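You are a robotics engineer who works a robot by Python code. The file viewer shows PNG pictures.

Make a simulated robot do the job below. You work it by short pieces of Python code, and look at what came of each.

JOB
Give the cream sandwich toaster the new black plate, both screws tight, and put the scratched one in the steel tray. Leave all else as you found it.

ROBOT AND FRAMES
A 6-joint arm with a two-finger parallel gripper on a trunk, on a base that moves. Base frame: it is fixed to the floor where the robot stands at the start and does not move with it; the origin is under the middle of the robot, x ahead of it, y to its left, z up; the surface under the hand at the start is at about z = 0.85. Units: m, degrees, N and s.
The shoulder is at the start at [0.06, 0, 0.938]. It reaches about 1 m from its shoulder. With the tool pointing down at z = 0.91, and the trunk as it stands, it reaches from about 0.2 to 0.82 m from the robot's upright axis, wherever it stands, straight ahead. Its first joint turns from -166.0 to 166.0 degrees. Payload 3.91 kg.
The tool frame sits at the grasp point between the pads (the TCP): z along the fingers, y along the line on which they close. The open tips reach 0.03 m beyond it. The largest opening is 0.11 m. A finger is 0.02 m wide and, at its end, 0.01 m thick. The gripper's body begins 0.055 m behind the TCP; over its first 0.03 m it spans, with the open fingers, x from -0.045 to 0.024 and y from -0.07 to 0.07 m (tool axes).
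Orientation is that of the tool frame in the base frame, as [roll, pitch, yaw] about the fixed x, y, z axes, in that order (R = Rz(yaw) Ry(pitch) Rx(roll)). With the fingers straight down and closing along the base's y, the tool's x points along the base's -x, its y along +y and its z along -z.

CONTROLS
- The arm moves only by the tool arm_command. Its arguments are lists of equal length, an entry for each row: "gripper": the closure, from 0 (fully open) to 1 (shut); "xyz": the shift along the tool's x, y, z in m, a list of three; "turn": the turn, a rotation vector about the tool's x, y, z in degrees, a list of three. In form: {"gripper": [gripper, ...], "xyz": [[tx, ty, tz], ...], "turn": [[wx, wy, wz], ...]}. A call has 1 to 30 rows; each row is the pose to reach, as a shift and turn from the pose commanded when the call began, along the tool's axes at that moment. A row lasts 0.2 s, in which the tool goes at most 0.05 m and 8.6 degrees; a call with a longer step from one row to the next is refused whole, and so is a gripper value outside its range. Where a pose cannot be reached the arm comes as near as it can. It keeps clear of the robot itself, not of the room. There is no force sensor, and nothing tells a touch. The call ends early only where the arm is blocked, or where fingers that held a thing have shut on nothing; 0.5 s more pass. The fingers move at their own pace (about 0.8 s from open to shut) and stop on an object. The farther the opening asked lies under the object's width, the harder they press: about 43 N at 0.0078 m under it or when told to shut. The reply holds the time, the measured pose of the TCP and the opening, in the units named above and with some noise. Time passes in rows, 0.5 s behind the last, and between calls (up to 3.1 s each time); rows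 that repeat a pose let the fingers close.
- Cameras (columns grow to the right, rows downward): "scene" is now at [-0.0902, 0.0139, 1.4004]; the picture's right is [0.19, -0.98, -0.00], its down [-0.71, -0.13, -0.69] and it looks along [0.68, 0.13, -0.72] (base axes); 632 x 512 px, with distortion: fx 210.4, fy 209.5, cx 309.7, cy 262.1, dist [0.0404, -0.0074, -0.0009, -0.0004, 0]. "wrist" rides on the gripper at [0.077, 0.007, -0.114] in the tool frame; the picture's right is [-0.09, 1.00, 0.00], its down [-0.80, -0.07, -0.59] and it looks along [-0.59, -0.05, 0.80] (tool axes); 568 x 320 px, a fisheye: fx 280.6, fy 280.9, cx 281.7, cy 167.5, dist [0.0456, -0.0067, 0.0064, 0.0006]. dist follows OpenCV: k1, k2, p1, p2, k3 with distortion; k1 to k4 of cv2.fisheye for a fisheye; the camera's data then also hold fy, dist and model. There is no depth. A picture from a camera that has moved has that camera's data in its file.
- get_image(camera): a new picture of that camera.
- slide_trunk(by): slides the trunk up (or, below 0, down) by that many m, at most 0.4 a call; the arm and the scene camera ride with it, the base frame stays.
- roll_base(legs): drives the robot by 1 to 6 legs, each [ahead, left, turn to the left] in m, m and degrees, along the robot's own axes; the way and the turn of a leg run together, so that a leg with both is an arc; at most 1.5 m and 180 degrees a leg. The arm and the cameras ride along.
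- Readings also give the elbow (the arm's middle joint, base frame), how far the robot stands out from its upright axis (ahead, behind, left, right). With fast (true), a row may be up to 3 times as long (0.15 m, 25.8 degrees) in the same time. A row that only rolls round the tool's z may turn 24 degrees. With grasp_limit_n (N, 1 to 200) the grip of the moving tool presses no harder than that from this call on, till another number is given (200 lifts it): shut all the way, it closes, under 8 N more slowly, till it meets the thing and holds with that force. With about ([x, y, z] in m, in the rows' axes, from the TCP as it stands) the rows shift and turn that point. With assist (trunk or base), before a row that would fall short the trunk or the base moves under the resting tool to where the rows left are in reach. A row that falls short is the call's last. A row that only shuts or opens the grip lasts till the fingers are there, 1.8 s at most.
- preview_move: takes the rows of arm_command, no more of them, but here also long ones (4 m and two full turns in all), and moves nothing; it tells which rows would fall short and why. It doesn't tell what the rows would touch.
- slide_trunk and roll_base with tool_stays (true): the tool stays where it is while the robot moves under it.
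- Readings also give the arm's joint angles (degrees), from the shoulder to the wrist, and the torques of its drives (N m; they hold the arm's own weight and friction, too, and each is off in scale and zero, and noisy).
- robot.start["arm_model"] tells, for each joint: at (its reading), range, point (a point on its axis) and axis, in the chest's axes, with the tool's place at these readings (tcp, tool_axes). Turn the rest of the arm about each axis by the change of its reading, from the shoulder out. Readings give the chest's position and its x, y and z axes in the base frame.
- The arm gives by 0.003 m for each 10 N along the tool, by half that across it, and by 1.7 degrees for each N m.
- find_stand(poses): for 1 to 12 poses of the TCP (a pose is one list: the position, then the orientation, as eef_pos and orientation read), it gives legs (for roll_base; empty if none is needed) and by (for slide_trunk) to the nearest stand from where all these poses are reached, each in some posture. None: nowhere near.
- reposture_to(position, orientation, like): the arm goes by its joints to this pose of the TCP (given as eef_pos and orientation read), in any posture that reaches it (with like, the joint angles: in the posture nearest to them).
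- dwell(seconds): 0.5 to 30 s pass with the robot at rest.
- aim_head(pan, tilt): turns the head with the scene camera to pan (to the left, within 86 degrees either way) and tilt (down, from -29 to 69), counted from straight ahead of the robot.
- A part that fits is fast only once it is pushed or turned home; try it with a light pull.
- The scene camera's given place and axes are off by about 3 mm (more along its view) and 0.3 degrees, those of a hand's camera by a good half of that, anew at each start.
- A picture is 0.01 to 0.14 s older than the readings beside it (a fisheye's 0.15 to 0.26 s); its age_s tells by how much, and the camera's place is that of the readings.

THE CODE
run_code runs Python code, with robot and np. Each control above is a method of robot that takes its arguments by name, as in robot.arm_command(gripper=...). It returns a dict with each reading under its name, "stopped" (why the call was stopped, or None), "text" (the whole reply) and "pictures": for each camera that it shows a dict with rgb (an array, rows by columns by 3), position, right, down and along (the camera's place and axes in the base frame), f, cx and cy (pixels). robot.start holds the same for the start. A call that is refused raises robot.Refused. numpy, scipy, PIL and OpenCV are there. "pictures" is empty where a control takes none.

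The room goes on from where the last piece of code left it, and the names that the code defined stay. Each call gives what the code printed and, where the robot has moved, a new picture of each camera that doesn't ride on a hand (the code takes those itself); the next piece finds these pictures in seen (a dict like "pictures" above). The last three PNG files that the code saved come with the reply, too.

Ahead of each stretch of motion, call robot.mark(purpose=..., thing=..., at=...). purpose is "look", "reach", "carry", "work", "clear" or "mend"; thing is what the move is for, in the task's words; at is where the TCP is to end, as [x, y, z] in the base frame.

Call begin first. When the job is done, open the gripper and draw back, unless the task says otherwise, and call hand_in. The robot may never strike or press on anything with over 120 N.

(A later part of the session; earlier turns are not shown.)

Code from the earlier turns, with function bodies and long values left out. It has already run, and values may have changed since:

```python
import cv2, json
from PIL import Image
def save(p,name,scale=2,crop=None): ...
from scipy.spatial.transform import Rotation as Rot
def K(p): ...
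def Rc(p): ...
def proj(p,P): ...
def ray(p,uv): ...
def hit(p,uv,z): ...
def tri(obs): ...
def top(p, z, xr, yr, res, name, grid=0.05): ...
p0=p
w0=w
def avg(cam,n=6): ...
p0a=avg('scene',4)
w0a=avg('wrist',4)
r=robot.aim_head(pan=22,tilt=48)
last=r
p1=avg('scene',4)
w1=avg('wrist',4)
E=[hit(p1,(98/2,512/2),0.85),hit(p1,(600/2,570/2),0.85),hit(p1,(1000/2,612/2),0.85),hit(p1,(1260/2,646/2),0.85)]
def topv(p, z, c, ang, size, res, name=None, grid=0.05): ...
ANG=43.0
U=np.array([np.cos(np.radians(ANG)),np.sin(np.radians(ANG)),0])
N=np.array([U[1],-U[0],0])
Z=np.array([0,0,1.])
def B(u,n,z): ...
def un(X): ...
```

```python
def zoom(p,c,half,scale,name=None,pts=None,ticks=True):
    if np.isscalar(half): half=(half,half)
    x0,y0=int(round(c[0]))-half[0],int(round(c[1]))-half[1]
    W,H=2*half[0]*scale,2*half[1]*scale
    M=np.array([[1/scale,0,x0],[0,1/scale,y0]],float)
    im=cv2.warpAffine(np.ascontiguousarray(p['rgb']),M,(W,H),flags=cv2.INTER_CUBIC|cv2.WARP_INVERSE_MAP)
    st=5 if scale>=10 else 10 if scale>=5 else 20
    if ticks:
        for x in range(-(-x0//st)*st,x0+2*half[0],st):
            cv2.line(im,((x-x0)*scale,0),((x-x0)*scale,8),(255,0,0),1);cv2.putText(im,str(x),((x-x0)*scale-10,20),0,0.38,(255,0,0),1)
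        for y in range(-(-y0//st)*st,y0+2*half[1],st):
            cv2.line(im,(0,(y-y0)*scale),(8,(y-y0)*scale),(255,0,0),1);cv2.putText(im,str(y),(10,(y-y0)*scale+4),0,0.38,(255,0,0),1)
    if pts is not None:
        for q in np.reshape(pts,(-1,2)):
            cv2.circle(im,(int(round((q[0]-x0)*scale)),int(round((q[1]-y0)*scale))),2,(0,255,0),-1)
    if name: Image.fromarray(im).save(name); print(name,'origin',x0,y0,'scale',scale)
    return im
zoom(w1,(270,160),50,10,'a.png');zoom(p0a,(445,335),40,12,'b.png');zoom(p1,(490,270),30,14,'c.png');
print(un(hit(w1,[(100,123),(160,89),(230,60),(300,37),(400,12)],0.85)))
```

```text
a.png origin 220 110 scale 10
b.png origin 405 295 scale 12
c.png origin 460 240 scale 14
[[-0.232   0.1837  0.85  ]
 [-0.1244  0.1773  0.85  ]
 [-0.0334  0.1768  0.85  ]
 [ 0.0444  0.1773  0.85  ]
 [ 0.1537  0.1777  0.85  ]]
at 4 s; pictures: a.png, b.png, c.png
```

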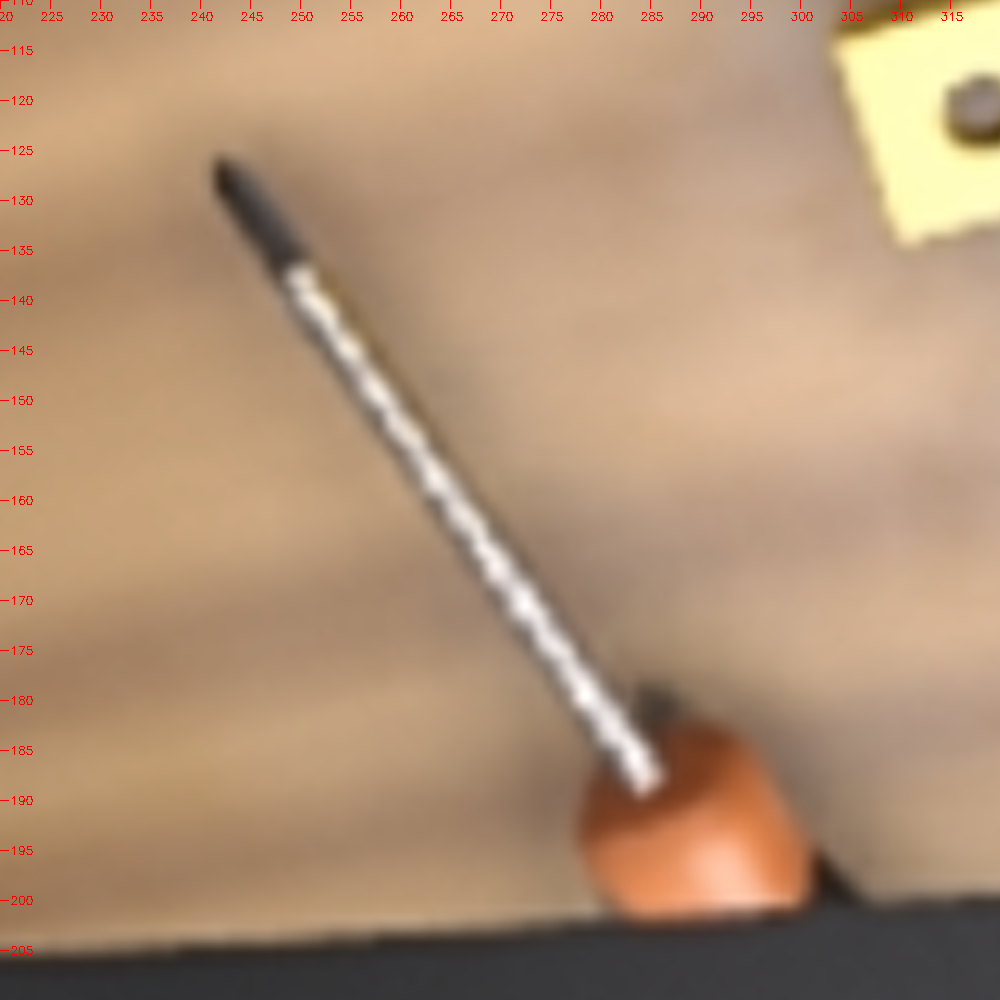

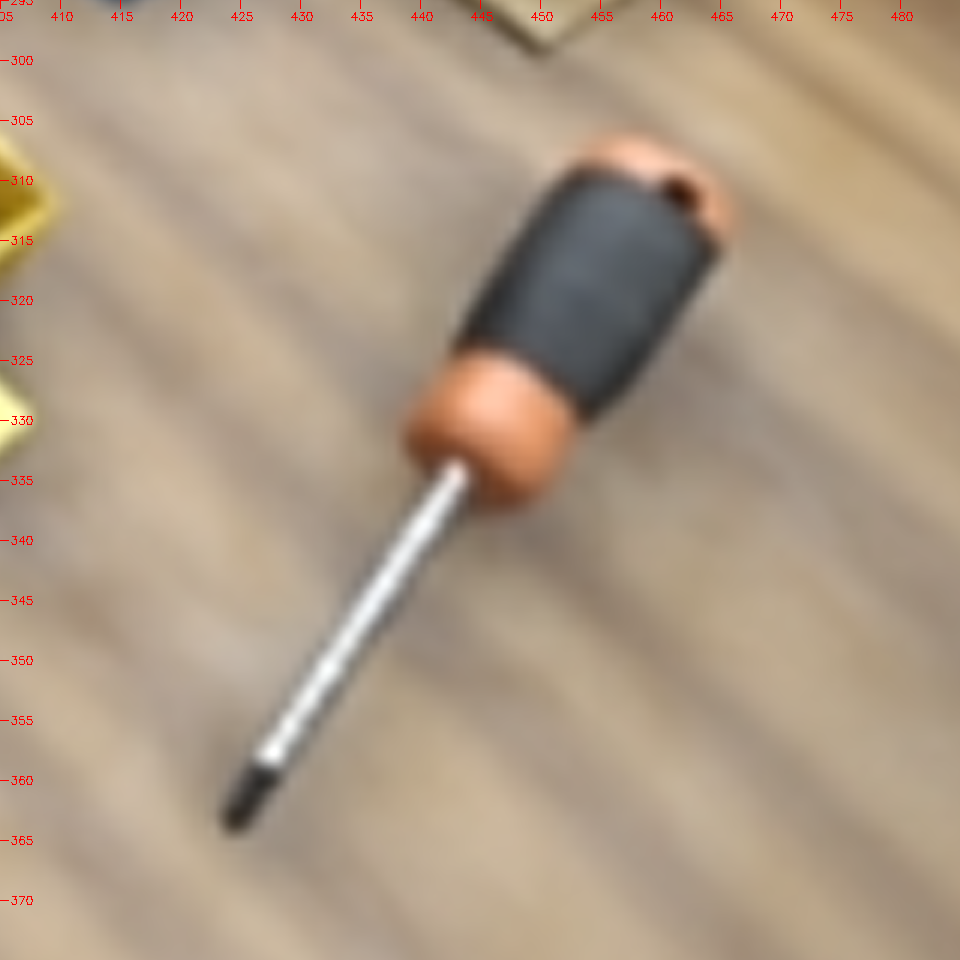

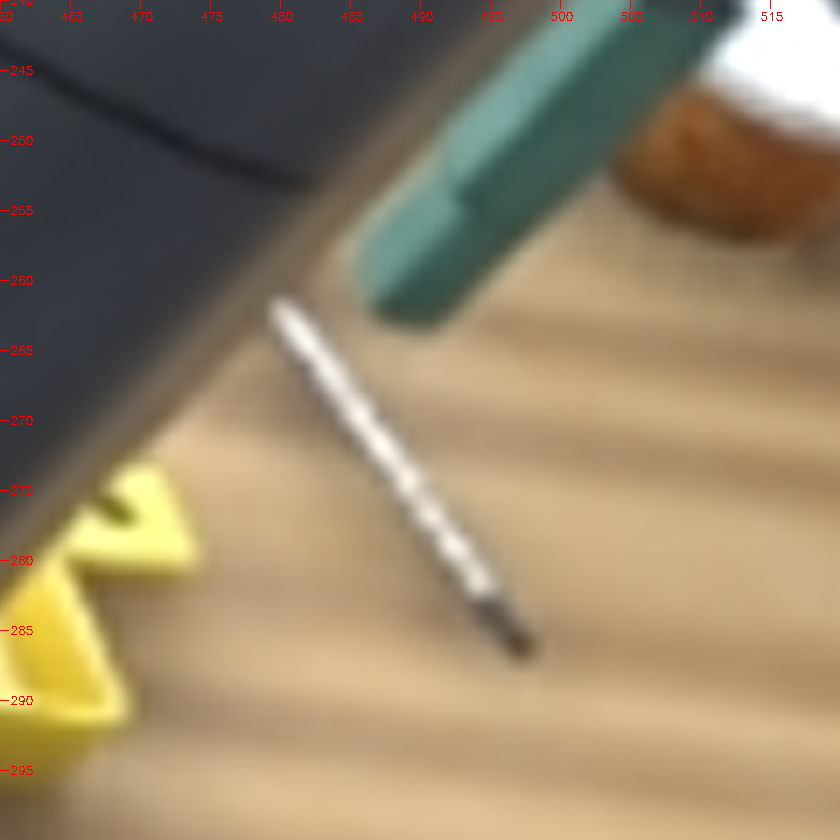

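```python
tip,e=tri([(w1,(241.5,125.5)),(p0a,(423.8,364.3)),(p1,(497.8,287.3))]);print('tip',tip,un(tip),e)
blk,e=tri([(w1,(249.0,136.8)),(p0a,(427.2,358.8)),(p1,(494.7,282.7))]);print('blk',un(blk),e)
root,e=tri([(w1,(284.7,189.0)),(p0a,(443.3,333.5))]);print('root',un(root),e)
d=(root-tip)/np.linalg.norm(root-tip);print(un(d),np.linalg.norm(root-tip))
for L in(0.1,0.12,0.17,0.18,0.19,0.2): print(L,proj(p0a,tip+d*L))
print('dia', np.linalg.norm(hit(p0a,(446.3,317),0.87)-hit(p0a,(459.2,325),0.87)))
b1=lambda x,y:(205+(x+.5)/9-.5,145+(y+.5)/9-.5); b0=lambda x,y:(210+(x+.5)/6-.5,120+(y+.5)/6-.5)
for n,a,b in [('screwR',(763,822),(590,537)),('corner FR top',(757,985),(503,595)),('corner FL top',(73,908),(338,433)),('corner BR',(836,716),(690,522)),('lid top R',(862,240),(790,268)),('lid top L',(163,180),(566,135)),('handle top R',(610,50),(725,125)),('handle top L',(368,35),(650,85)),('lid screwR',(797,447),(724,367)),('plate FR',(690,912),(505,548)),('block',(819,1143),(467,674)),('bottom FR',(770,1057),(510,637))]:
    X,e=tri([(p1,b1(*a)),(p0,b0(*b))]);print(n,un(X),e)
print(tri([(p1,(49,256)),(p0,b0(48,270))]))
```

```text
tip [ 0.13485589 -0.21718912  0.86434327] [-0.0495  0.2508  0.8643] [array([-1.18,  2.19]), array([-0.94, -0.41]), array([-0.16,  0.36])]
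blk [-0.046   0.2665  0.8665] [array([-0.97,  2.18]), array([-1.  , -0.15]), array([-0.17,  0.22])]
root [-0.029   0.3546  0.8677] [array([0.54, 1.8 ]), array([-0.69,  0.67])]
[0.1935 0.9806 0.0319] 0.10586790765717687
0.1 [441.60081568 335.68319213]
0.12 [445.00945846 330.59715037]
0.17 [453.10362815 318.57449519]
0.18 [454.6537123  316.28066714]
0.19 [456.18209582 314.02159409]
0.2 [457.68926402 311.79642158]
dia 0.0328227845573774
screwR [0.6056 0.3366 0.9153] [array([-0.02, -0.23]), array([-0.08,  0.18])]
corner FR top [0.5916 0.2586 0.9047] [array([0.  , 0.06]), array([ 0.02, -0.04])]
corner FL top [0.8476 0.2536 0.9102] [array([0.03, 0.2 ]), array([ 0.06, -0.13])]
corner BR [0.5918 0.413  0.9095] [array([-0.02, -0.2 ]), array([-0.07,  0.16])]
lid top R [0.5865 0.4776 1.0762] [array([0.03, 0.46]), array([ 0.13, -0.39])]
lid top L [0.8507 0.4698 1.0848] [array([-0.07, -0.31]), array([-0.05,  0.24])]
handle top R [0.6763 0.4863 1.1334] [array([0.03, 0.28]), array([ 0.05, -0.23])]
handle top L [0.7651 0.4868 1.1343] [array([-0.05, -0.29]), array([-0.05,  0.23])]
lid screwR [0.6091 0.4475 1.0093] [array([0.01, 0.08]), array([ 0.02, -0.07])]
plate FR [0.6193 0.2767 0.9203] [array([0.  , 0.04]), array([ 0.01, -0.03])]
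block [0.5609 0.2119 0.8764] [array([-0.  , -0.05]), array([-0.02,  0.04])]
bottom FR [0.5897 0.2595 0.8681] [array([-0.05, -0.6 ]), array([-0.24,  0.43])]
(array([1.13359309, 0.82818466, 0.86590968]), [array([-0.17, -0.81]), array([-0.16,  0.43])])
at 4 s; pictures: none, as the robot has not moved
```

```python
from scipy.optimize import least_squares
from scipy.spatial.transform import Slerp
AM=robot.start['arm_model']
def Rof(r): return Rot.from_euler('xyz',r['orientation'],degrees=True).as_matrix()
def fk(q,r=None,allpts=False):
    r=r or last
    R=np.eye(3);t=np.zeros(3);pts=[]
    for i in range(7):
        a=np.array(AM['axis'][i]);p=np.array(AM['point'][i]); pts.append(R@p+t)
        if np.linalg.norm(a)<.5: continue
        Ri=Rot.from_rotvec(a/np.linalg.norm(a)*np.radians(q[i]-AM['at'][i])).as_matrix()
        t=t+R@(p-Ri@p);R=R@Ri
    C=np.array(r['chest axes']).T;c=np.array(r['chest position'])
    P=c+C@(R@np.array(AM['tcp'])+t);Q=C@R@np.array(AM['tool_axes']).T
    if allpts: return P,Q,np.array([c+C@x for x in pts])
    return P,Q
def ik(P,Q,q0=None):
    q0=np.array(last['joint angles'] if q0 is None else q0,float);idx=[0,1,3,4,5,6]
    def f(x):
        q=q0.copy();q[idx]=x;p,R=fk(q)
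        return np.r_[p-P,0.3*Rot.from_matrix(R@Q.T).as_rotvec()]
    s=least_squares(f,q0[idx],method='lm');q=q0.copy();q[idx]=s.x
    return np.round(q,1),np.linalg.norm(s.fun)
def frame(x,z):
    z=np.array(z,float);z/=np.linalg.norm(z);x=np.array(x,float);x=x-z*(x@z);x/=np.linalg.norm(x)
    return np.stack([x,np.cross(z,x),z],1)
def hd(a): # horizontal direction: 0 = into the bench (N), +90 = U (left)
    return np.cos(np.radians(a))*N+np.sin(np.radians(a))*U
def down(a): return frame(hd(a),-Z)
print(fk(last['joint angles']),Rof(last))
print('x dir now',np.degrees(np.arctan2(Rof(last)[:,0]@U,Rof(last)[:,0]@N)))
print('grasp',ik(B(-0.02,0.40,0.89),down(191)))
for a in (191,100,0,-45): print('edge top',a,ik(B(-0.08,0.21,0.89),down(a)))
q=ik(B(-0.08,0.21,0.89),down(0))[0]
for s in (1,-1):
  q=np.array([45,40,0,90,0,50,150*s])
  for t in (0,15,30,45,60,75,90):
    Rr=down(0)@Rot.from_rotvec([0,np.radians(t),0]).as_matrix()
    q,e=ik(B(-0.08,0.21,0.88),Rr,q);print(t,q,round(e,4),un(fk(q,allpts=True)[2][5]))
for nm,P in (('R',B(0.606,0.337,1.075)),('L',B(0.83,0.333,1.075)),('blk',B(0.56,0.21,1.04))):
    print(nm,ik(P,down(180)))
for i in range(3):
    g=robot.get_image(camera='wrist');print(g.keys(),g['pictures']['wrist']['position'],g['pictures']['wrist']['along'])
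```

```text
(array([ 0.14600869, -0.1284147 ,  1.03428088]), array([[-4.95864526e-01,  8.68363368e-01, -4.68200000e-05],
       [ 8.68363448e-01,  4.95865366e-01, -3.08400000e-05],
       [ 8.00000001e-08, -5.00000000e-08, -1.00000089e+00]])) [[-4.95457914e-01  8.68631701e-01  6.51310471e-04]
 [ 8.68630191e-01  4.95455268e-01  2.38078298e-03]
 [ 1.74532837e-03  1.74532571e-03 -9.99996954e-01]]
x dir now 166.70000000000002
grasp (array([ 22.3,  48.4,   0. ,  60.9,   0. ,  70.7, -46.5]), np.float64(1.7493831362903853e-16))
edge top 191 (array([ 39.9,  39.8,   0. ,  76.7,   0. ,  63.5, -64.1]), np.float64(2.3536150989380262e-16))
edge top 100 (array([39.9, 39.8,  0. , 76.7,  0. , 63.5, 26.9]), np.float64(1.6468662434314068e-16))
edge top 0 (array([ 39.8,  39.8,   0. ,  76.7,   0. ,  63.5, 126.9]), np.float64(1.3784769715347377e-16))
edge top -45 (array([  39.9,   39.8,    0. ,   76.7,    0. ,   63.5, -188.1]), np.float64(2.569139176476956e-16))
0 [ 39.8  40.6   0.   77.3   0.   62.2 126.9] 0.0 [-0.0796  0.2103  1.0847]
15 [ 44.9  38.2   0.   79.9  15.6  54.9 113.6] 0.0 [-0.08    0.1569  1.078 ]
30 [50.9 37.6  0.  81.6 34.7 52.2 96.2] 0.0 [-0.08    0.1072  1.0579]
45 [57.3 39.2  0.  82.9 54.5 54.9 77.6] 0.0 [-0.0799  0.065   1.0246]
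60 [63.1 42.8  0.  84.  71.7 62.4 61.4] 0.0 [-0.0797  0.0324  0.9826]
75 [67.3 48.3  0.  84.5 85.  73.  49.2] 0.0 [-0.08    0.012   0.9328]
90 [69.6 54.8  0.  84.1 95.4 85.3 40.9] 0.0 [-0.0799  0.0047  0.8803]
0 [  39.8   40.6    0.    77.3    0.    62.2 -233.1] 0.0 [-0.0796  0.2103  1.0847]
15 [  44.9   38.2    0.    79.9   15.6   54.9 -246.4] 0.0 [-0.08    0.1569  1.078 ]
30 [  50.9   37.6    0.    81.6   34.7   52.2 -263.8] 0.0 [-0.08    0.1072  1.0579]
45 [  57.3   39.2    0.    82.9   54.5   54.9 -282.4] 0.0 [-0.0799  0.065   1.0246]
60 [  63.1   42.8    0.    84.    71.7   62.4 -298.6] 0.0 [-0.0797  0.0324  0.9826]
75 [  67.3   48.3    0.    84.5   85.    73.  -310.8] 0.0 [-0.08    0.012   0.9328]
90 [  69.6   54.8    0.    84.1   95.4   85.3 -319.1] 0.0 [-0.0799  0.0047  0.8803]
R (array([-50.3,  19.1,   0. ,  75.8,   0. ,  85. ,  37. ]), np.float64(2.4635321199115953e-16))
L (array([-67.9,  38. ,   0. ,  48.5,   0. ,  93.5,  54.7]), np.float64(4.671428207907289e-16))
blk (array([-214. ,  -88.2,    0. ,   99.3,   -0. ,  168.9,  200.7]), np.float64(3.522170477772822e-16))
dict_keys(['stopped', 'text', 'taken', 'pictures']) [ 0.114  -0.0599  1.1464] [ 0.2496 -0.5387 -0.8047]
dict_keys(['stopped', 'text', 'taken', 'pictures']) [ 0.114  -0.0599  1.1464] [ 0.2496 -0.5387 -0.8047]
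dict_keys(['stopped', 'text', 'taken', 'pictures']) [ 0.114  -0.0599  1.1464] [ 0.2496 -0.5387 -0.8047]
at 4 s; pictures: none, as the robot has not moved
```

```python
from scipy.interpolate import PchipInterpolator
CP=np.array(last['eef_pos']);CR=Rof(last);CG=0.0
def gv(gap): return float(np.clip(1-gap/0.11,0,1))
def plan(wps,v=0.04,w=8.0,blend=0.03,ease=True):
    # wps: list of (P,R,g); None keeps the former
    Ps=[CP];Rs=[CR];Gs=[CG]
    for P,R,g in wps:
        Ps.append(Ps[-1] if P is None else np.array(P,float));Rs.append(Rs[-1] if R is None else R);Gs.append(Gs[-1] if g is None else g)
    vs=np.broadcast_to(v,len(wps))
    T=[0]
    for i in range(len(wps)):
        a=np.degrees(Rot.from_matrix(Rs[i].T@Rs[i+1]).magnitude())
        T.append(T[-1]+max(np.linalg.norm(Ps[i+1]-Ps[i])/vs[i],a/w,0.3))
    T=np.array(T);sl=Slerp(T,Rot.from_matrix(Rs));Ps=np.array(Ps)
    h=1.0 if ease else 0.0
    n=int(np.ceil(T[-1]+2*h-1e-6));out=[]
    for t in np.linspace(-h,T[-1]+h,n+1)[1:]:
        tt=np.clip(t+np.linspace(-h,h,9),0,T[-1])
        out.append((np.array([np.interp(tt,T,Ps[:,k]).mean() for k in range(3)]),sl(tt).mean().as_matrix(),float(np.interp(tt,T,Gs).mean())))
    return out
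def rows(path,P0,R0):
    return dict(gripper=[float(np.clip(g,0,1)) for P,R,g in path],xyz=[[float(x) for x in R0.T@(P-P0)] for P,R,g in path],turn=[[float(x) for x in Rot.from_matrix(R0.T@R).as_rotvec(degrees=True)] for P,R,g in path])
LOG=[]
def show(r):
    R=Rof(r)
    extra=r['text'].split('head pan, tilt')[-1].split('\n')[1:]
    print('t',r['time_s'],'pos',un(r['eef_pos']),'err mm',np.round(1000*un(np.array(r['eef_pos'])-CP),1),'rot err',np.round(un(Rot.from_matrix(R@CR.T).as_rotvec(degrees=True)),2),'gap',r['finger_gap'],'\n   q',r['joint angles'],'tq',r['joint torques'],r['stopped'] or '',extra or '')
def run(path,quiet=False,**kw):
    global CP,CR,CG,last
    for i in range(0,len(path),30):
        ch=path[i:i+30]
        r=robot.arm_command(**rows(ch,CP,CR),**kw);last=r
        CP,CR,CG=ch[-1]
        LOG.append((CP.copy(),CR.copy(),{k:v for k,v in r.items() if k!='pictures'}))
        if not quiet or r['stopped']: show(r)
        if r['stopped']:
            print(r['text']);CP=np.array(r['eef_pos']);CR=Rof(r);raise RuntimeError('stopped')
    return r
def go(wps,v=0.04,w=8.0,ease=True,**kw): return run(plan(wps,v,w,ease=ease),**kw)
def mark(purpose,thing,P): robot.mark(purpose=purpose,thing=thing,at=[float(x) for x in P])
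def pic(c='wrist'): return robot.get_image(camera=c)['pictures'][c]
sd_tip0=tip.copy(); sd_dir0=d.copy()
H=tip+d*0.15; Ph=np.array([H[0],H[1],0.955])
mark('reach','screwdriver',Ph)
r=go([(Ph,down(191.2),gv(0.065))])
print(r['pictures'].keys())
a,b=pic(),pic();print(np.abs(a['rgb'].astype(int)-b['rgb']).mean(),a['age_s'],b['age_s'])
w2=avg('wrist',4);save(w2,'a.png',2)
```

```text
t 7.4 pos [-0.0187  0.3977  0.9561] err mm [ 1.7 -0.2  1.1] rot err [-0.02 -0.1   0.  ] gap 0.0643 
   q [22.3, 44.1, 0.0, 57.2, 0.0, 78.4, -46.7] tq [-0.51, -24.71, 0.24, -6.48, -1.0, -0.02, -0.01]  
dict_keys([])
9.066252200704225 0.222 0.222
at 7 s; pictures: scene, a.png
```

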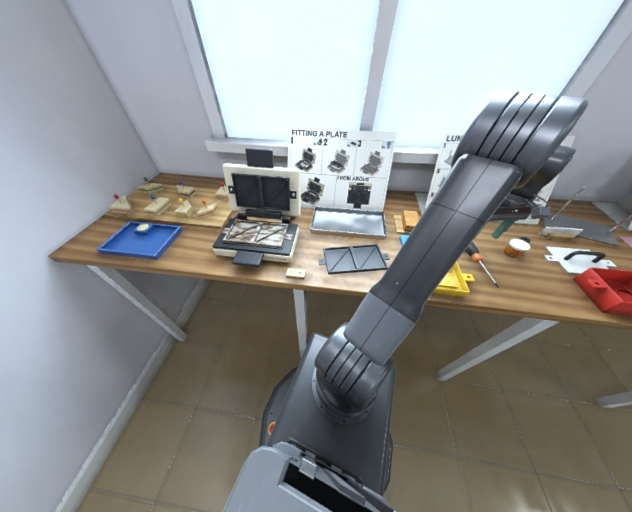

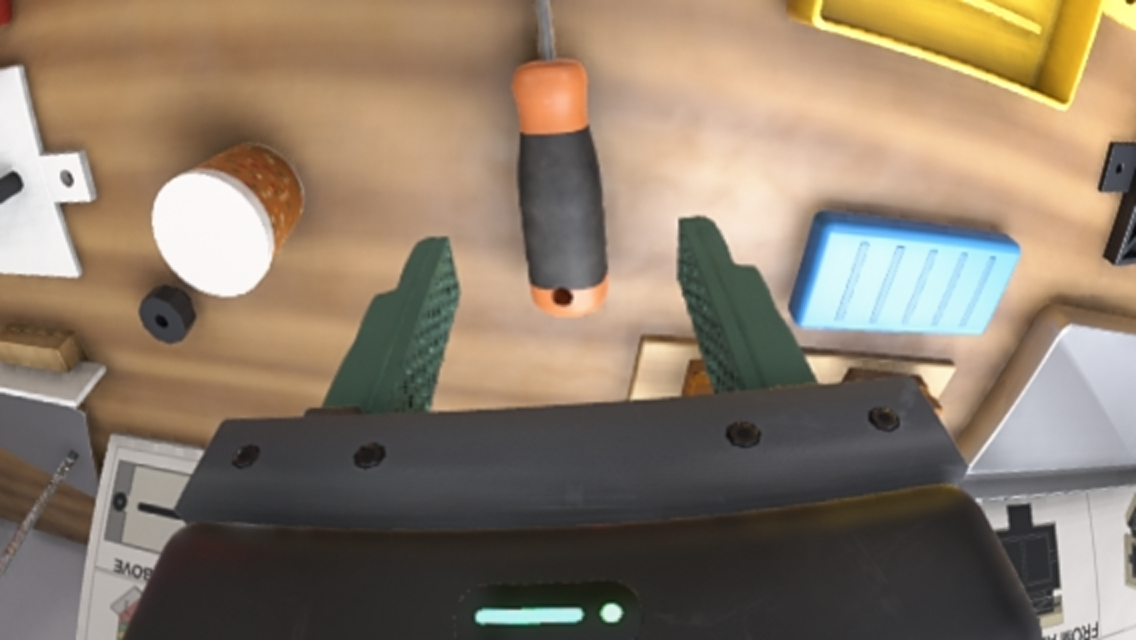

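```python
w2=avg('wrist',10);p2=avg('scene',8)
a=zoom(w1,(489,120),20,14);b=zoom(w2,(552,84),20,14);c=zoom(w0a,(475,85),20,14)
Image.fromarray(np.hstack([a,b,c])).save('a.png')
zoom(w2,(280,85),(50,85),6,'b.png')
topv(w2,0.87,B(-0.02,0.41,0),ANG,(0.15,0.2),0.0002,'c.png',0.02);
```

```text
b.png origin 230 0 scale 6
at 7 s; pictures: a.png, b.png, c.png
```

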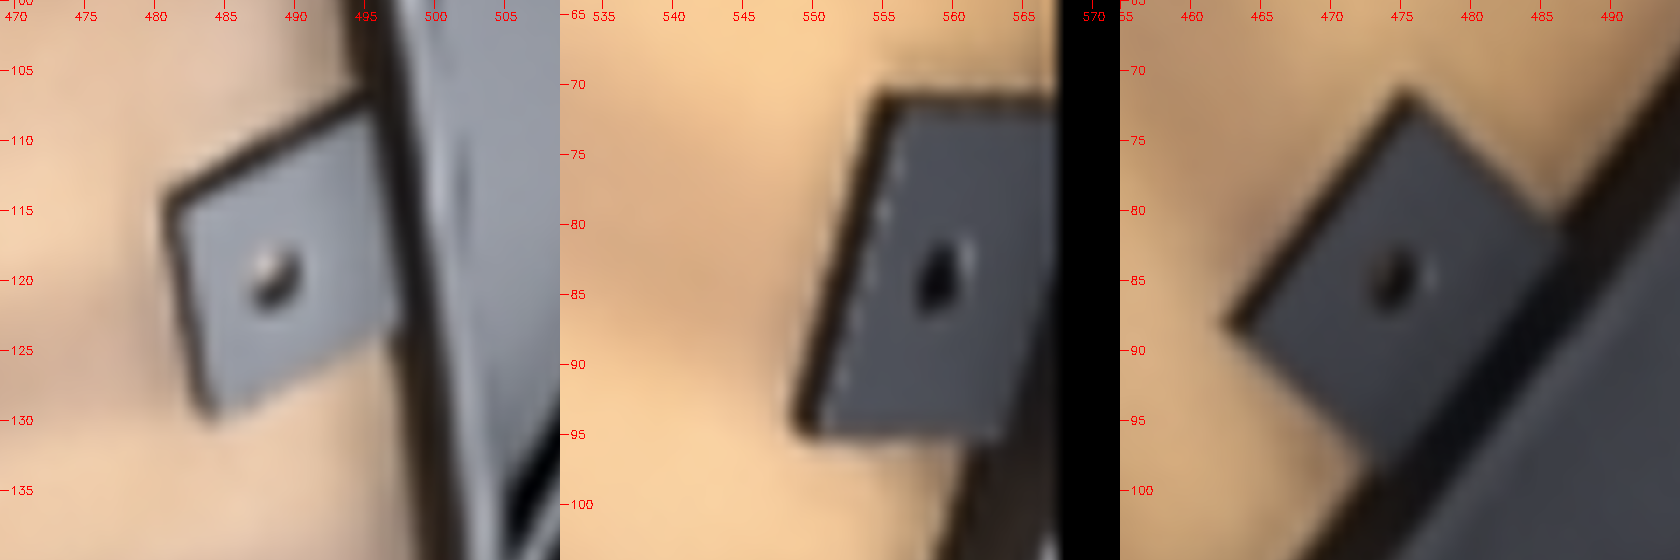

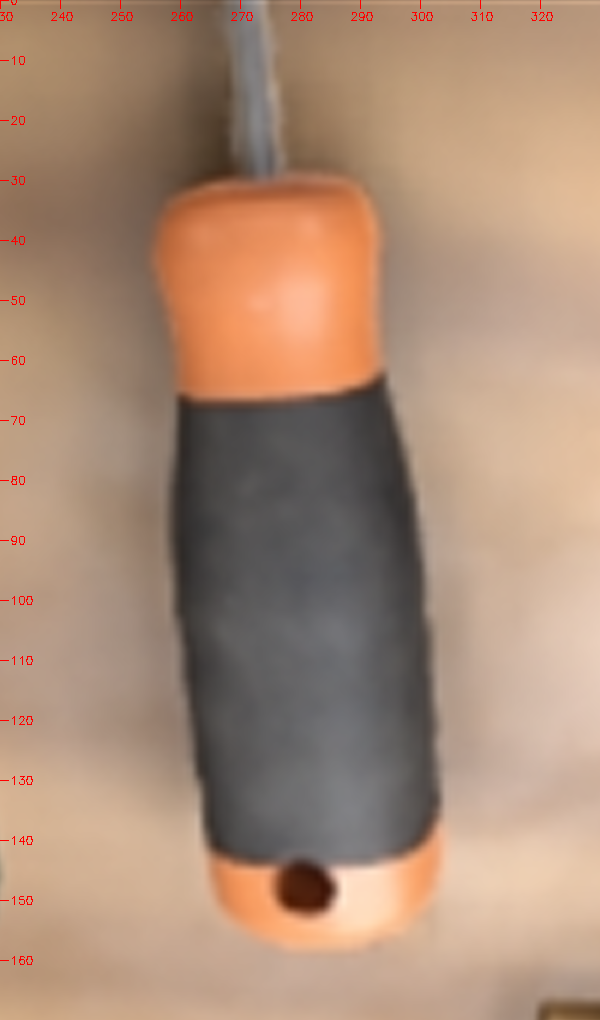

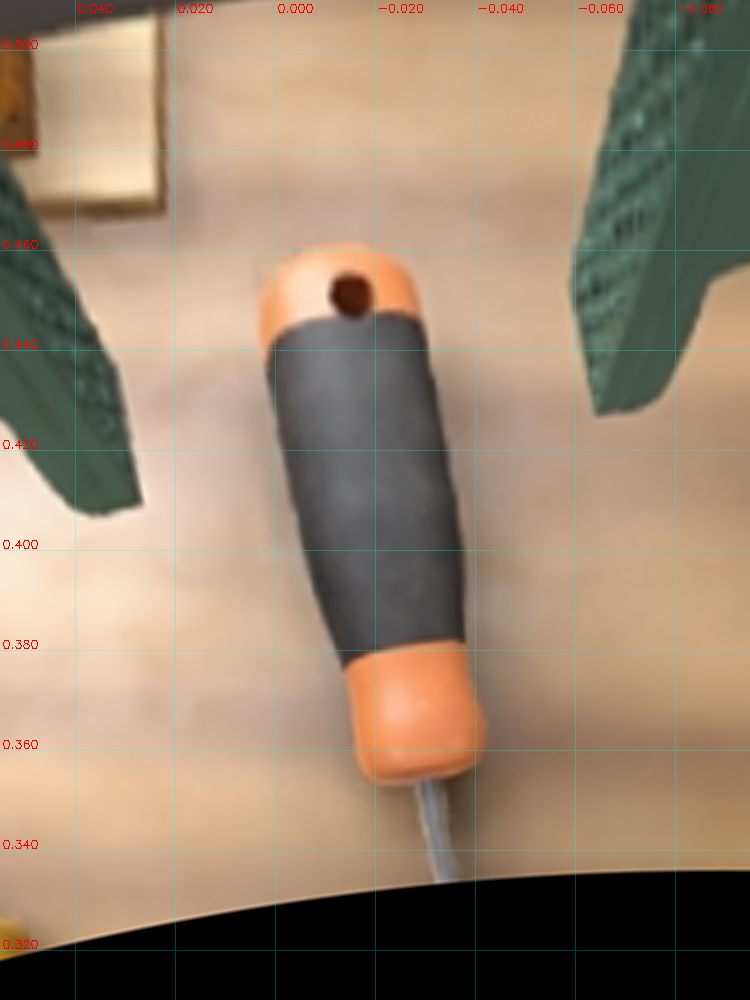

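```python
for o in ([(w1,(488.6,119.8)),(w2,(559.2,83.7))],[(w1,(488.6,119.8)),(w0a,(474.6,84.9))],[(w2,(559.2,83.7)),(w0a,(474.6,84.9))],[(w1,(488.6,119.8)),(w2,(559.2,83.7)),(w0a,(474.6,84.9))],
          [(w1,(480.5,113.8)),(w2,(554.2,70.5)),(w0a,(475.4,71))],[(w1,(284.7,189.0)),(w2,(273.3,30.5))]):
    X,e=tri(o);print(un(X),e)
zoom(w1,(365,120),(75,60),8,'a.png');zoom(w2,(480,40),(90,45),7,'b.png');zoom(p2,(480,265),30,14,'c.png',pts=proj(p2,[tip,root]));
```

```text
[0.2685 0.3398 0.8544] [array([0.91, 0.77]), array([-0.89, -1.27])]
[0.2682 0.3395 0.8527] [array([0.09, 0.01]), array([-0.07, -0.08])]
[0.2642 0.3408 0.8587] [array([-0.59,  0.16]), array([0.54, 0.07])]
[0.2679 0.3398 0.8544] [array([0.6 , 0.82]), array([-1.13, -1.44]), array([0.41, 0.42])]
[0.2551 0.3289 0.8511] [array([0.4 , 0.81]), array([-0.82, -1.63]), array([0.24, 0.63])]
[-0.0304  0.3562  0.8619] [array([-0.16, -0.01]), array([0.26, 0.12])]
a.png origin 290 60 scale 8
b.png origin 390 -5 scale 7
c.png origin 450 235 scale 14
at 7 s; pictures: a.png, b.png, c.png
```

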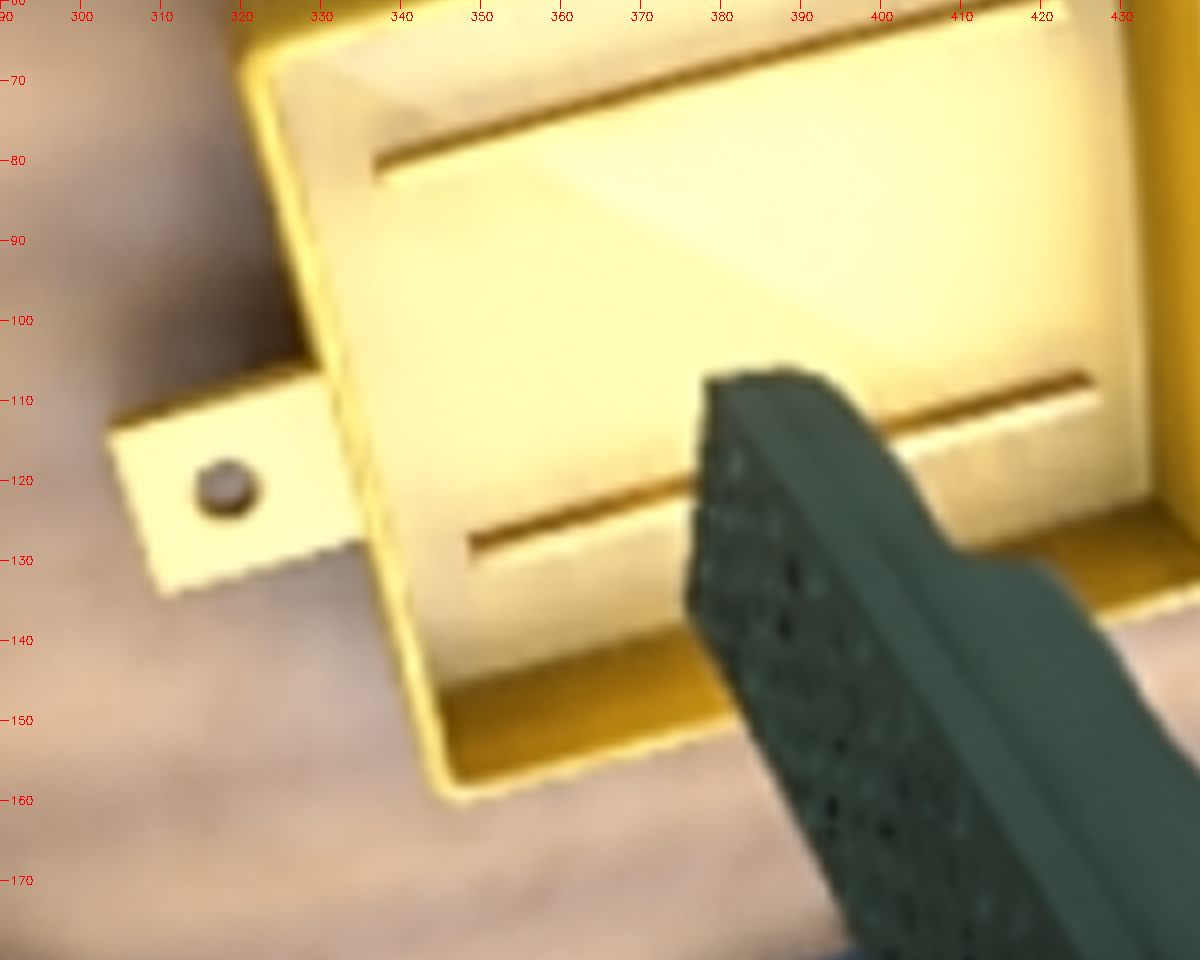

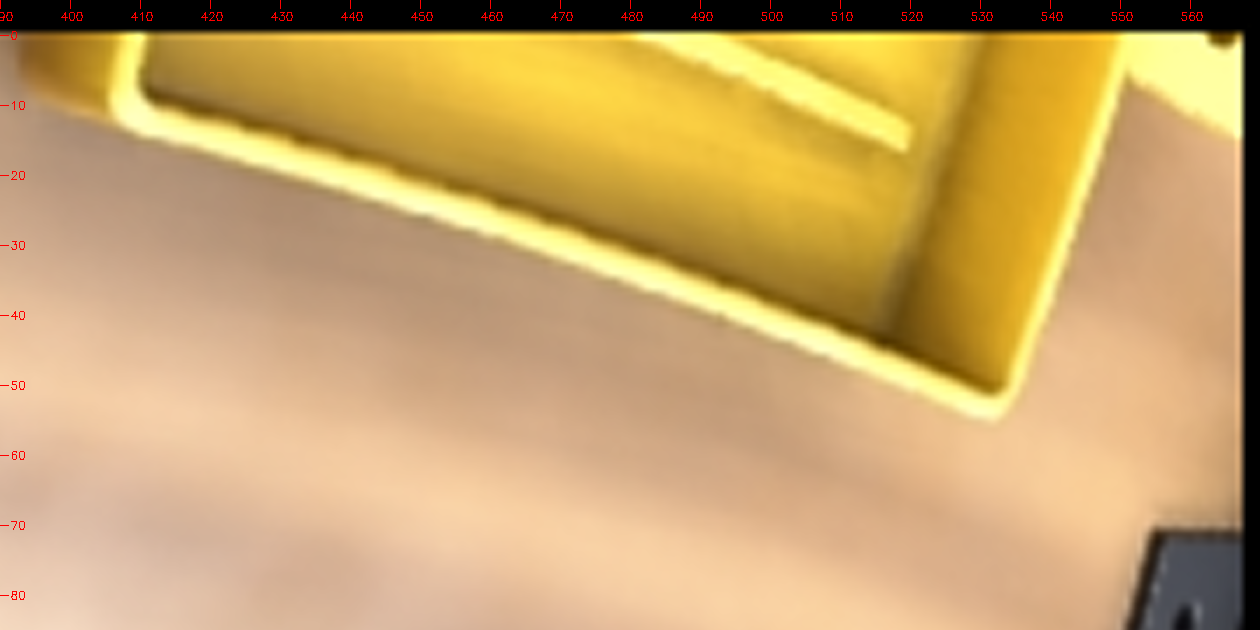

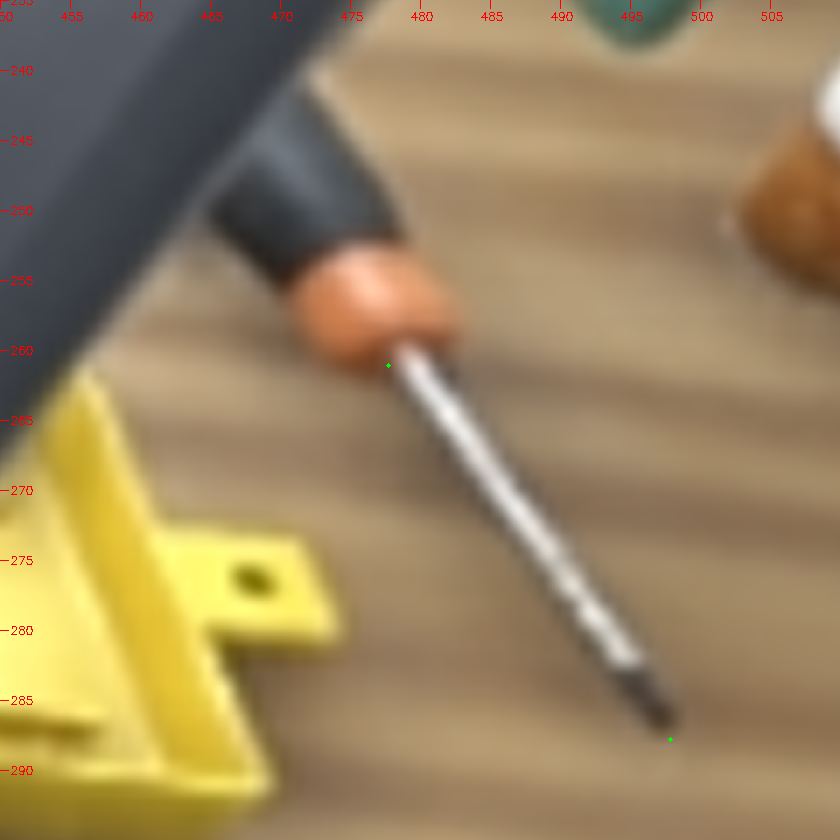

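```python
def sync():
    global CP,CR
    CP=np.array(last['eef_pos']);CR=Rof(last)
sync()
SD_HOME=B(-0.0196,0.405,0.886)
mark('reach','screwdriver',SD_HOME)
go([(SD_HOME,down(191.2),gv(0.055))],v=0.03)
run([(CP,CR,1.0)])
w3=avg('wrist',4);save(w3,'a.png',2)
```

```text
t 8.6 pos [-0.0202  0.4053  0.8848] err mm [-0.6  0.3 -1.2] rot err [ 0.22  0.06 -0.1 ] gap 0.0562 
   q [21.9, 48.9, 0.0, 60.5, 0.0, 70.6, -46.4] tq [-0.5, -26.84, 0.23, -5.86, -0.95, -0.1, -0.02]  
t 9.7 pos [-0.0201  0.405   0.8853] err mm [-0.5 -0.  -0.7] rot err [-0.06 -0.29 -0.  ] gap 0.0324 
   q [21.9, 48.7, 0.0, 60.8, -0.2, 70.3, -46.3] tq [-0.04, -25.92, 0.33, -6.09, -0.87, 0.13, -0.08]
at 10 s; pictures: scene, a.png
```

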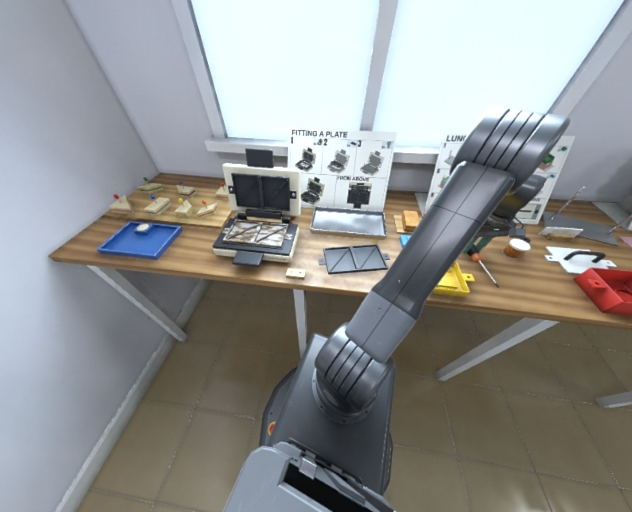

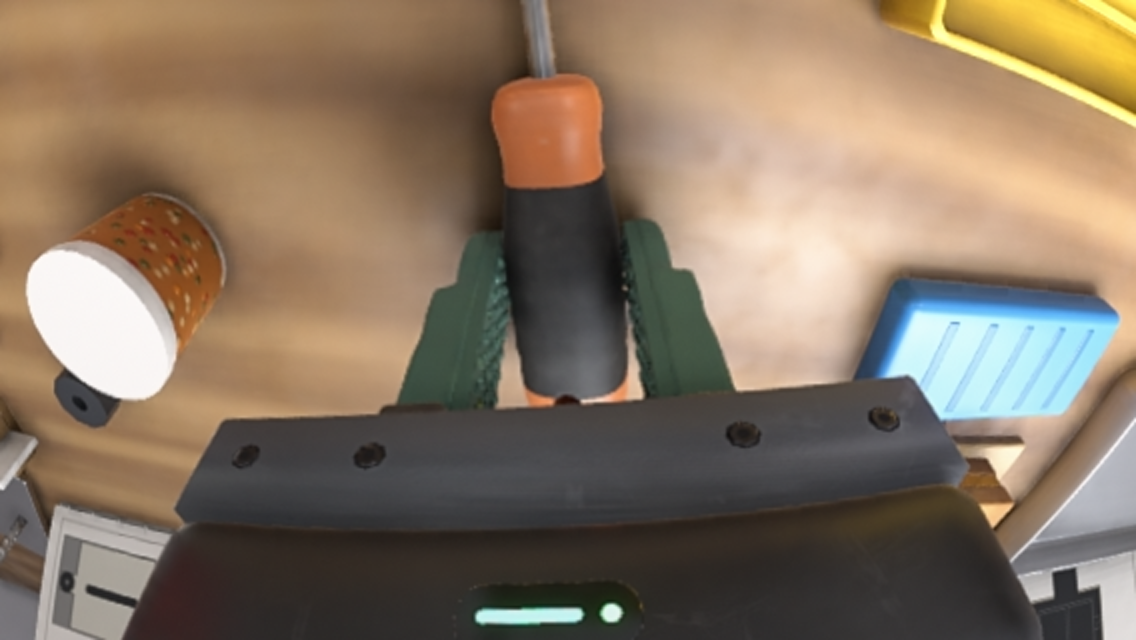

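```python
EDGE=B(-0.075,0.213,0.886)
mark('carry','screwdriver',EDGE)
go([(B(-0.022,0.395,0.935),down(185),None),(B(-0.05,0.30,0.95),down(95),None),(B(-0.075,0.215,0.93),down(10),None),(B(-0.075,0.213,0.905),down(0),None),(EDGE,down(0),None)],v=[0.04,0.04,0.04,0.04,0.012],w=8.4)
w4=avg('wrist',4);save(w4,'a.png',2)
topv(w4,0.851,B(-0.075,0.22,0),ANG,(0.3,0.2),0.0003,'b.png',0.02);
```

```text
t 15.6 pos [-0.0754  0.2133  0.8864] err mm [-0.4  0.3  0.4] rot err [-0.2 -0.2  0.2] gap 0.0324 
   q [39.4, 39.5, 0.0, 77.8, 0.1, 62.4, 127.1] tq [-0.7, -21.8, 0.26, -5.95, -0.96, -0.06, 0.0]
at 16 s; pictures: scene, a.png, b.png
```

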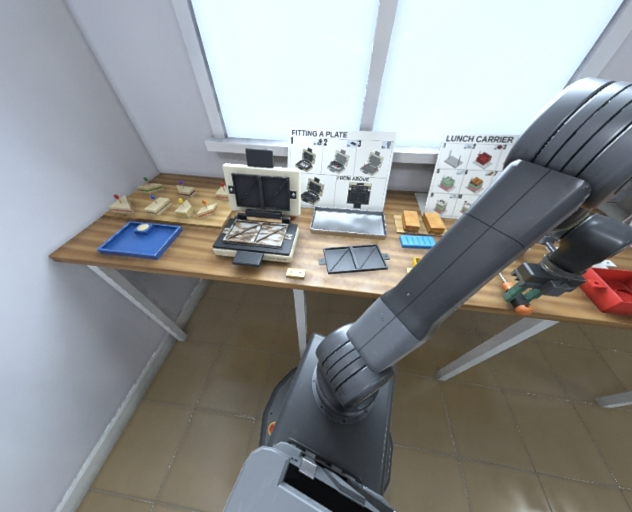

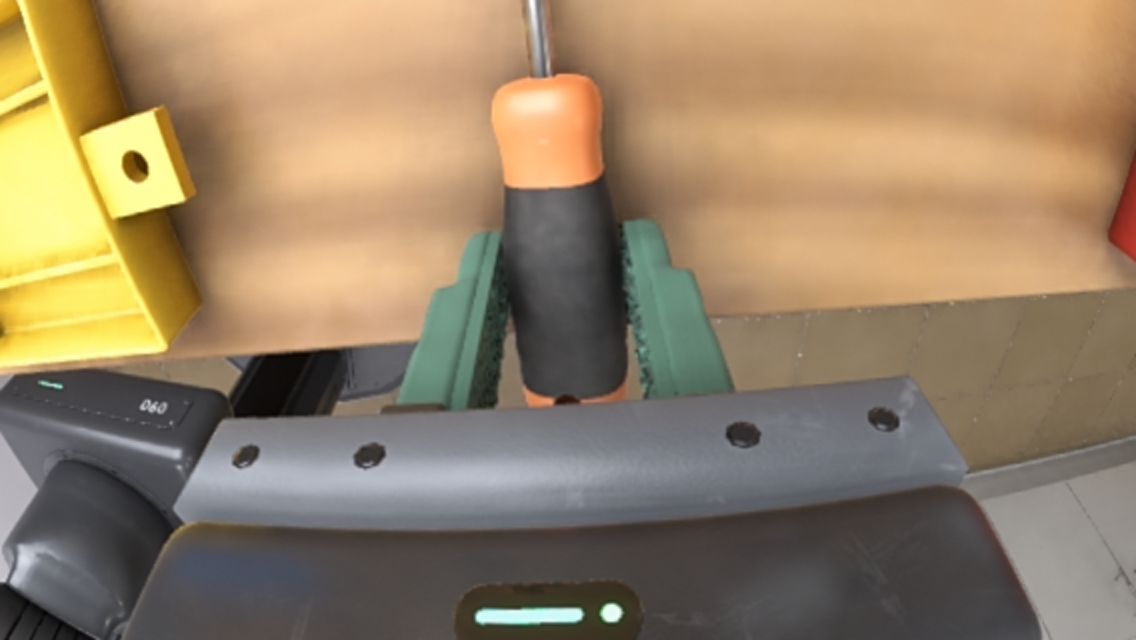

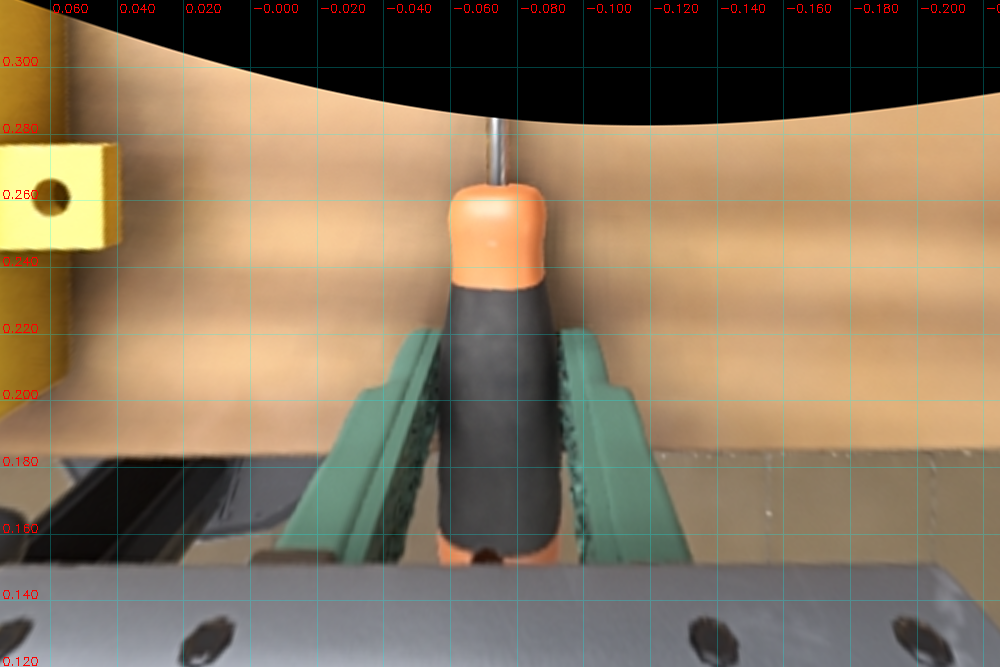

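```python
def pitchR(t): return down(0)@Rot.from_rotvec([0,np.radians(t),0]).as_matrix()
INL=B(-0.075,0.204,0.8675)
mark('reach','screwdriver',INL)
run([(CP-0.0005*Z,CR,gv(0.046))],quiet=True)
wps=[]
for t in (15,30,45,60,75):
    tr=np.radians(t);wps.append((B(-0.075,0.213-0.009*t/75,0.8585+0.03*np.cos(tr)+0.01*np.sin(tr)),pitchR(t),None))
wps.append((INL,pitchR(90),None))
go(wps,w=7.5)
w5=avg('wrist',8);save(w5,'a.png',2);p5=avg('scene',6)
zoom(p5,(520,300),(60,50),9,'b.png');
```

```text
t 19.9 pos [-0.0757  0.2042  0.8669] err mm [-0.7  0.2 -0.6] rot err [-0.04  0.09  0.  ] gap 0.0464 
   q [70.2, 56.1, 0.0, 85.0, 95.1, 86.0, 38.9] tq [-0.54, -23.83, 0.17, -2.26, 0.77, 0.72, -0.09]  
b.png origin 460 250 scale 9
at 20 s; pictures: scene, a.png, b.png
```

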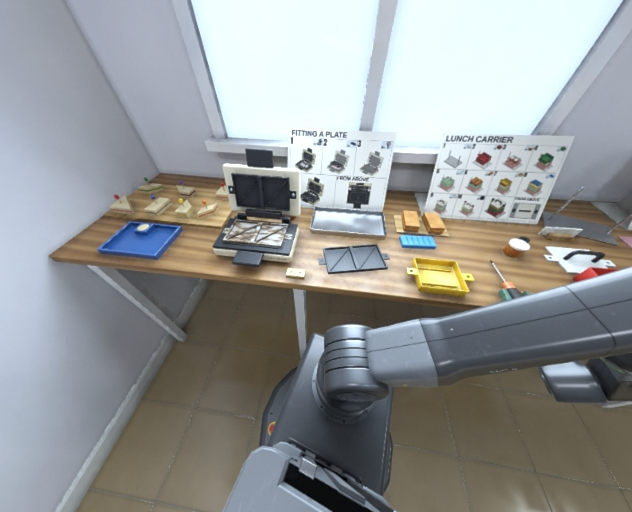

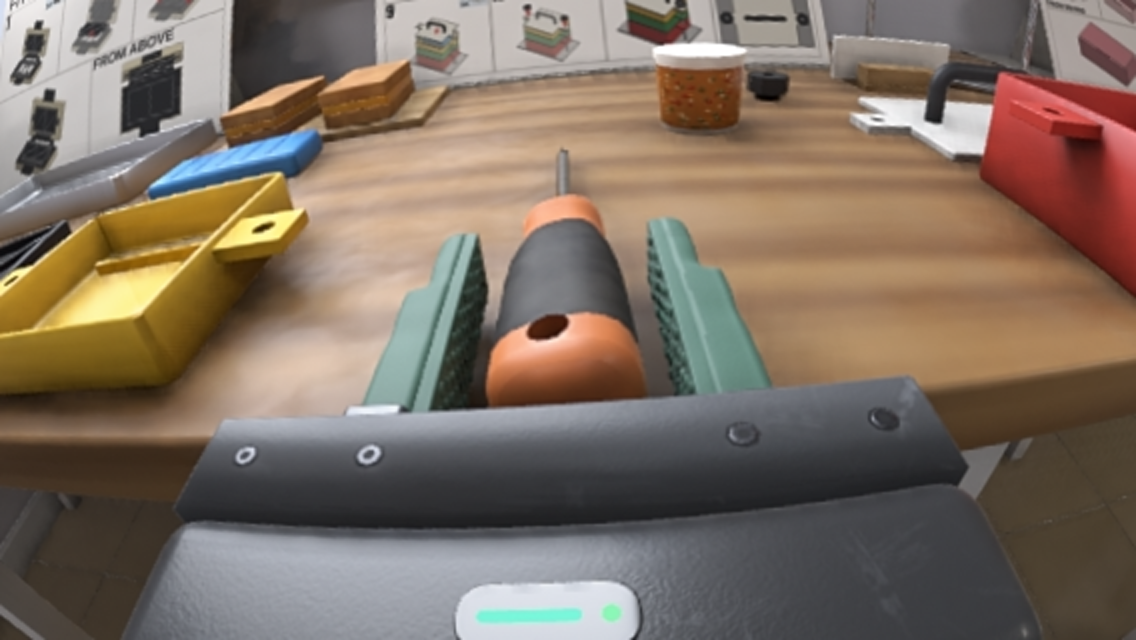

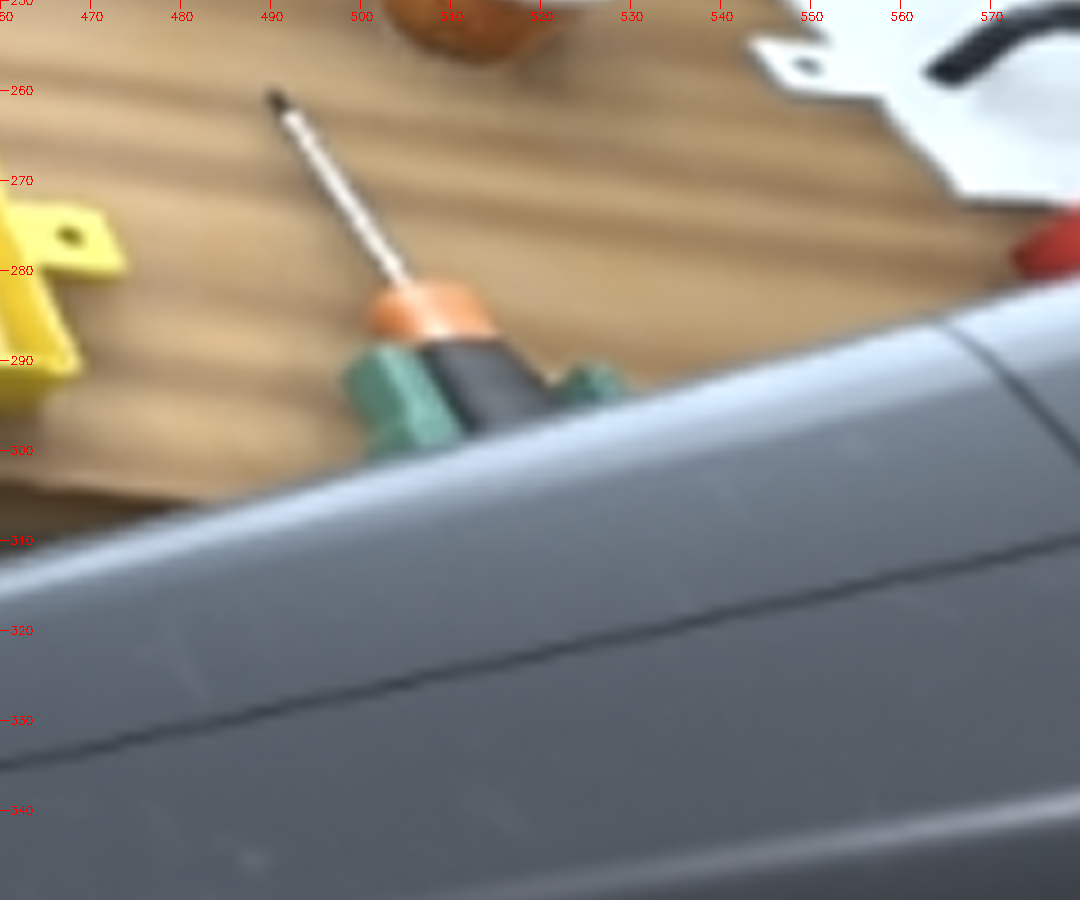

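```python
def camtool(p,r):
    R=Rof(r);return R.T@(p['position']-np.array(r['eef_pos'])), Rc(p)@R
L=[camtool(w0,robot.start),camtool(w2,LOG[0][2]),camtool(w3,LOG[2][2]),camtool(w4,LOG[3][2]),camtool(w5,last)]
for a,b in L: print(np.round(a,4),np.round(b[2],4),np.round(b[0],4))
ct=np.mean([a for a,b in L],0);cR=np.mean([b for a,b in L],0)
def intool(p):
    q=dict(p);q.update(position=ct,right=cR[0],down=cR[1],along=cR[2]);return q
wt=intool(w5)
zoom(w5,(281,85),25,20,'a.png',pts=proj(wt,[[0,0,z] for z in(0.1,0.12,0.14,0.15,0.16,0.17)]));
X,e=tri([(w5,(280.7,74.5)),(p5,(490.2,260.3))]);print(un(X),e,Rof(last).T@(X-last['eef_pos']))
for z in(0.86,0.863,0.866):print(un(hit(w1,(241.5,125.5),z)),un(hit(w1,(284.7,189.0),z)))
```

```text
[ 0.0754  0.006  -0.1146] [-0.5922 -0.0509  0.8042] [-8.610e-02  9.963e-01 -4.000e-04]
[ 0.0755  0.0055 -0.1149] [-0.5947 -0.0531  0.8022] [-8.92e-02  9.96e-01 -1.00e-04]
[ 0.0752  0.0058 -0.1145] [-0.5919 -0.0513  0.8044] [-0.0878  0.9961 -0.0011]
[ 0.0776  0.0071 -0.1134] [-0.5914 -0.055   0.8045] [-0.0884  0.9961  0.0031]
[ 0.0769  0.0055 -0.1137] [-0.5911 -0.0536  0.8048] [-9.050e-02  9.959e-01 -1.000e-04]
a.png origin 256 60 scale 20
[-0.0742  0.368   0.8597] [array([ 1.51, -2.98]), array([-1.  ,  0.69])] [-0.00728053 -0.00155773  0.16380396]
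[-0.0485  0.2506  0.86  ] [-0.0307  0.3578  0.86  ]
[-0.0475  0.2492  0.863 ] [-0.0299  0.3553  0.863 ]
[-0.0466  0.2479  0.866 ] [-0.0292  0.3528  0.866 ]
at 20 s; pictures: a.png
```

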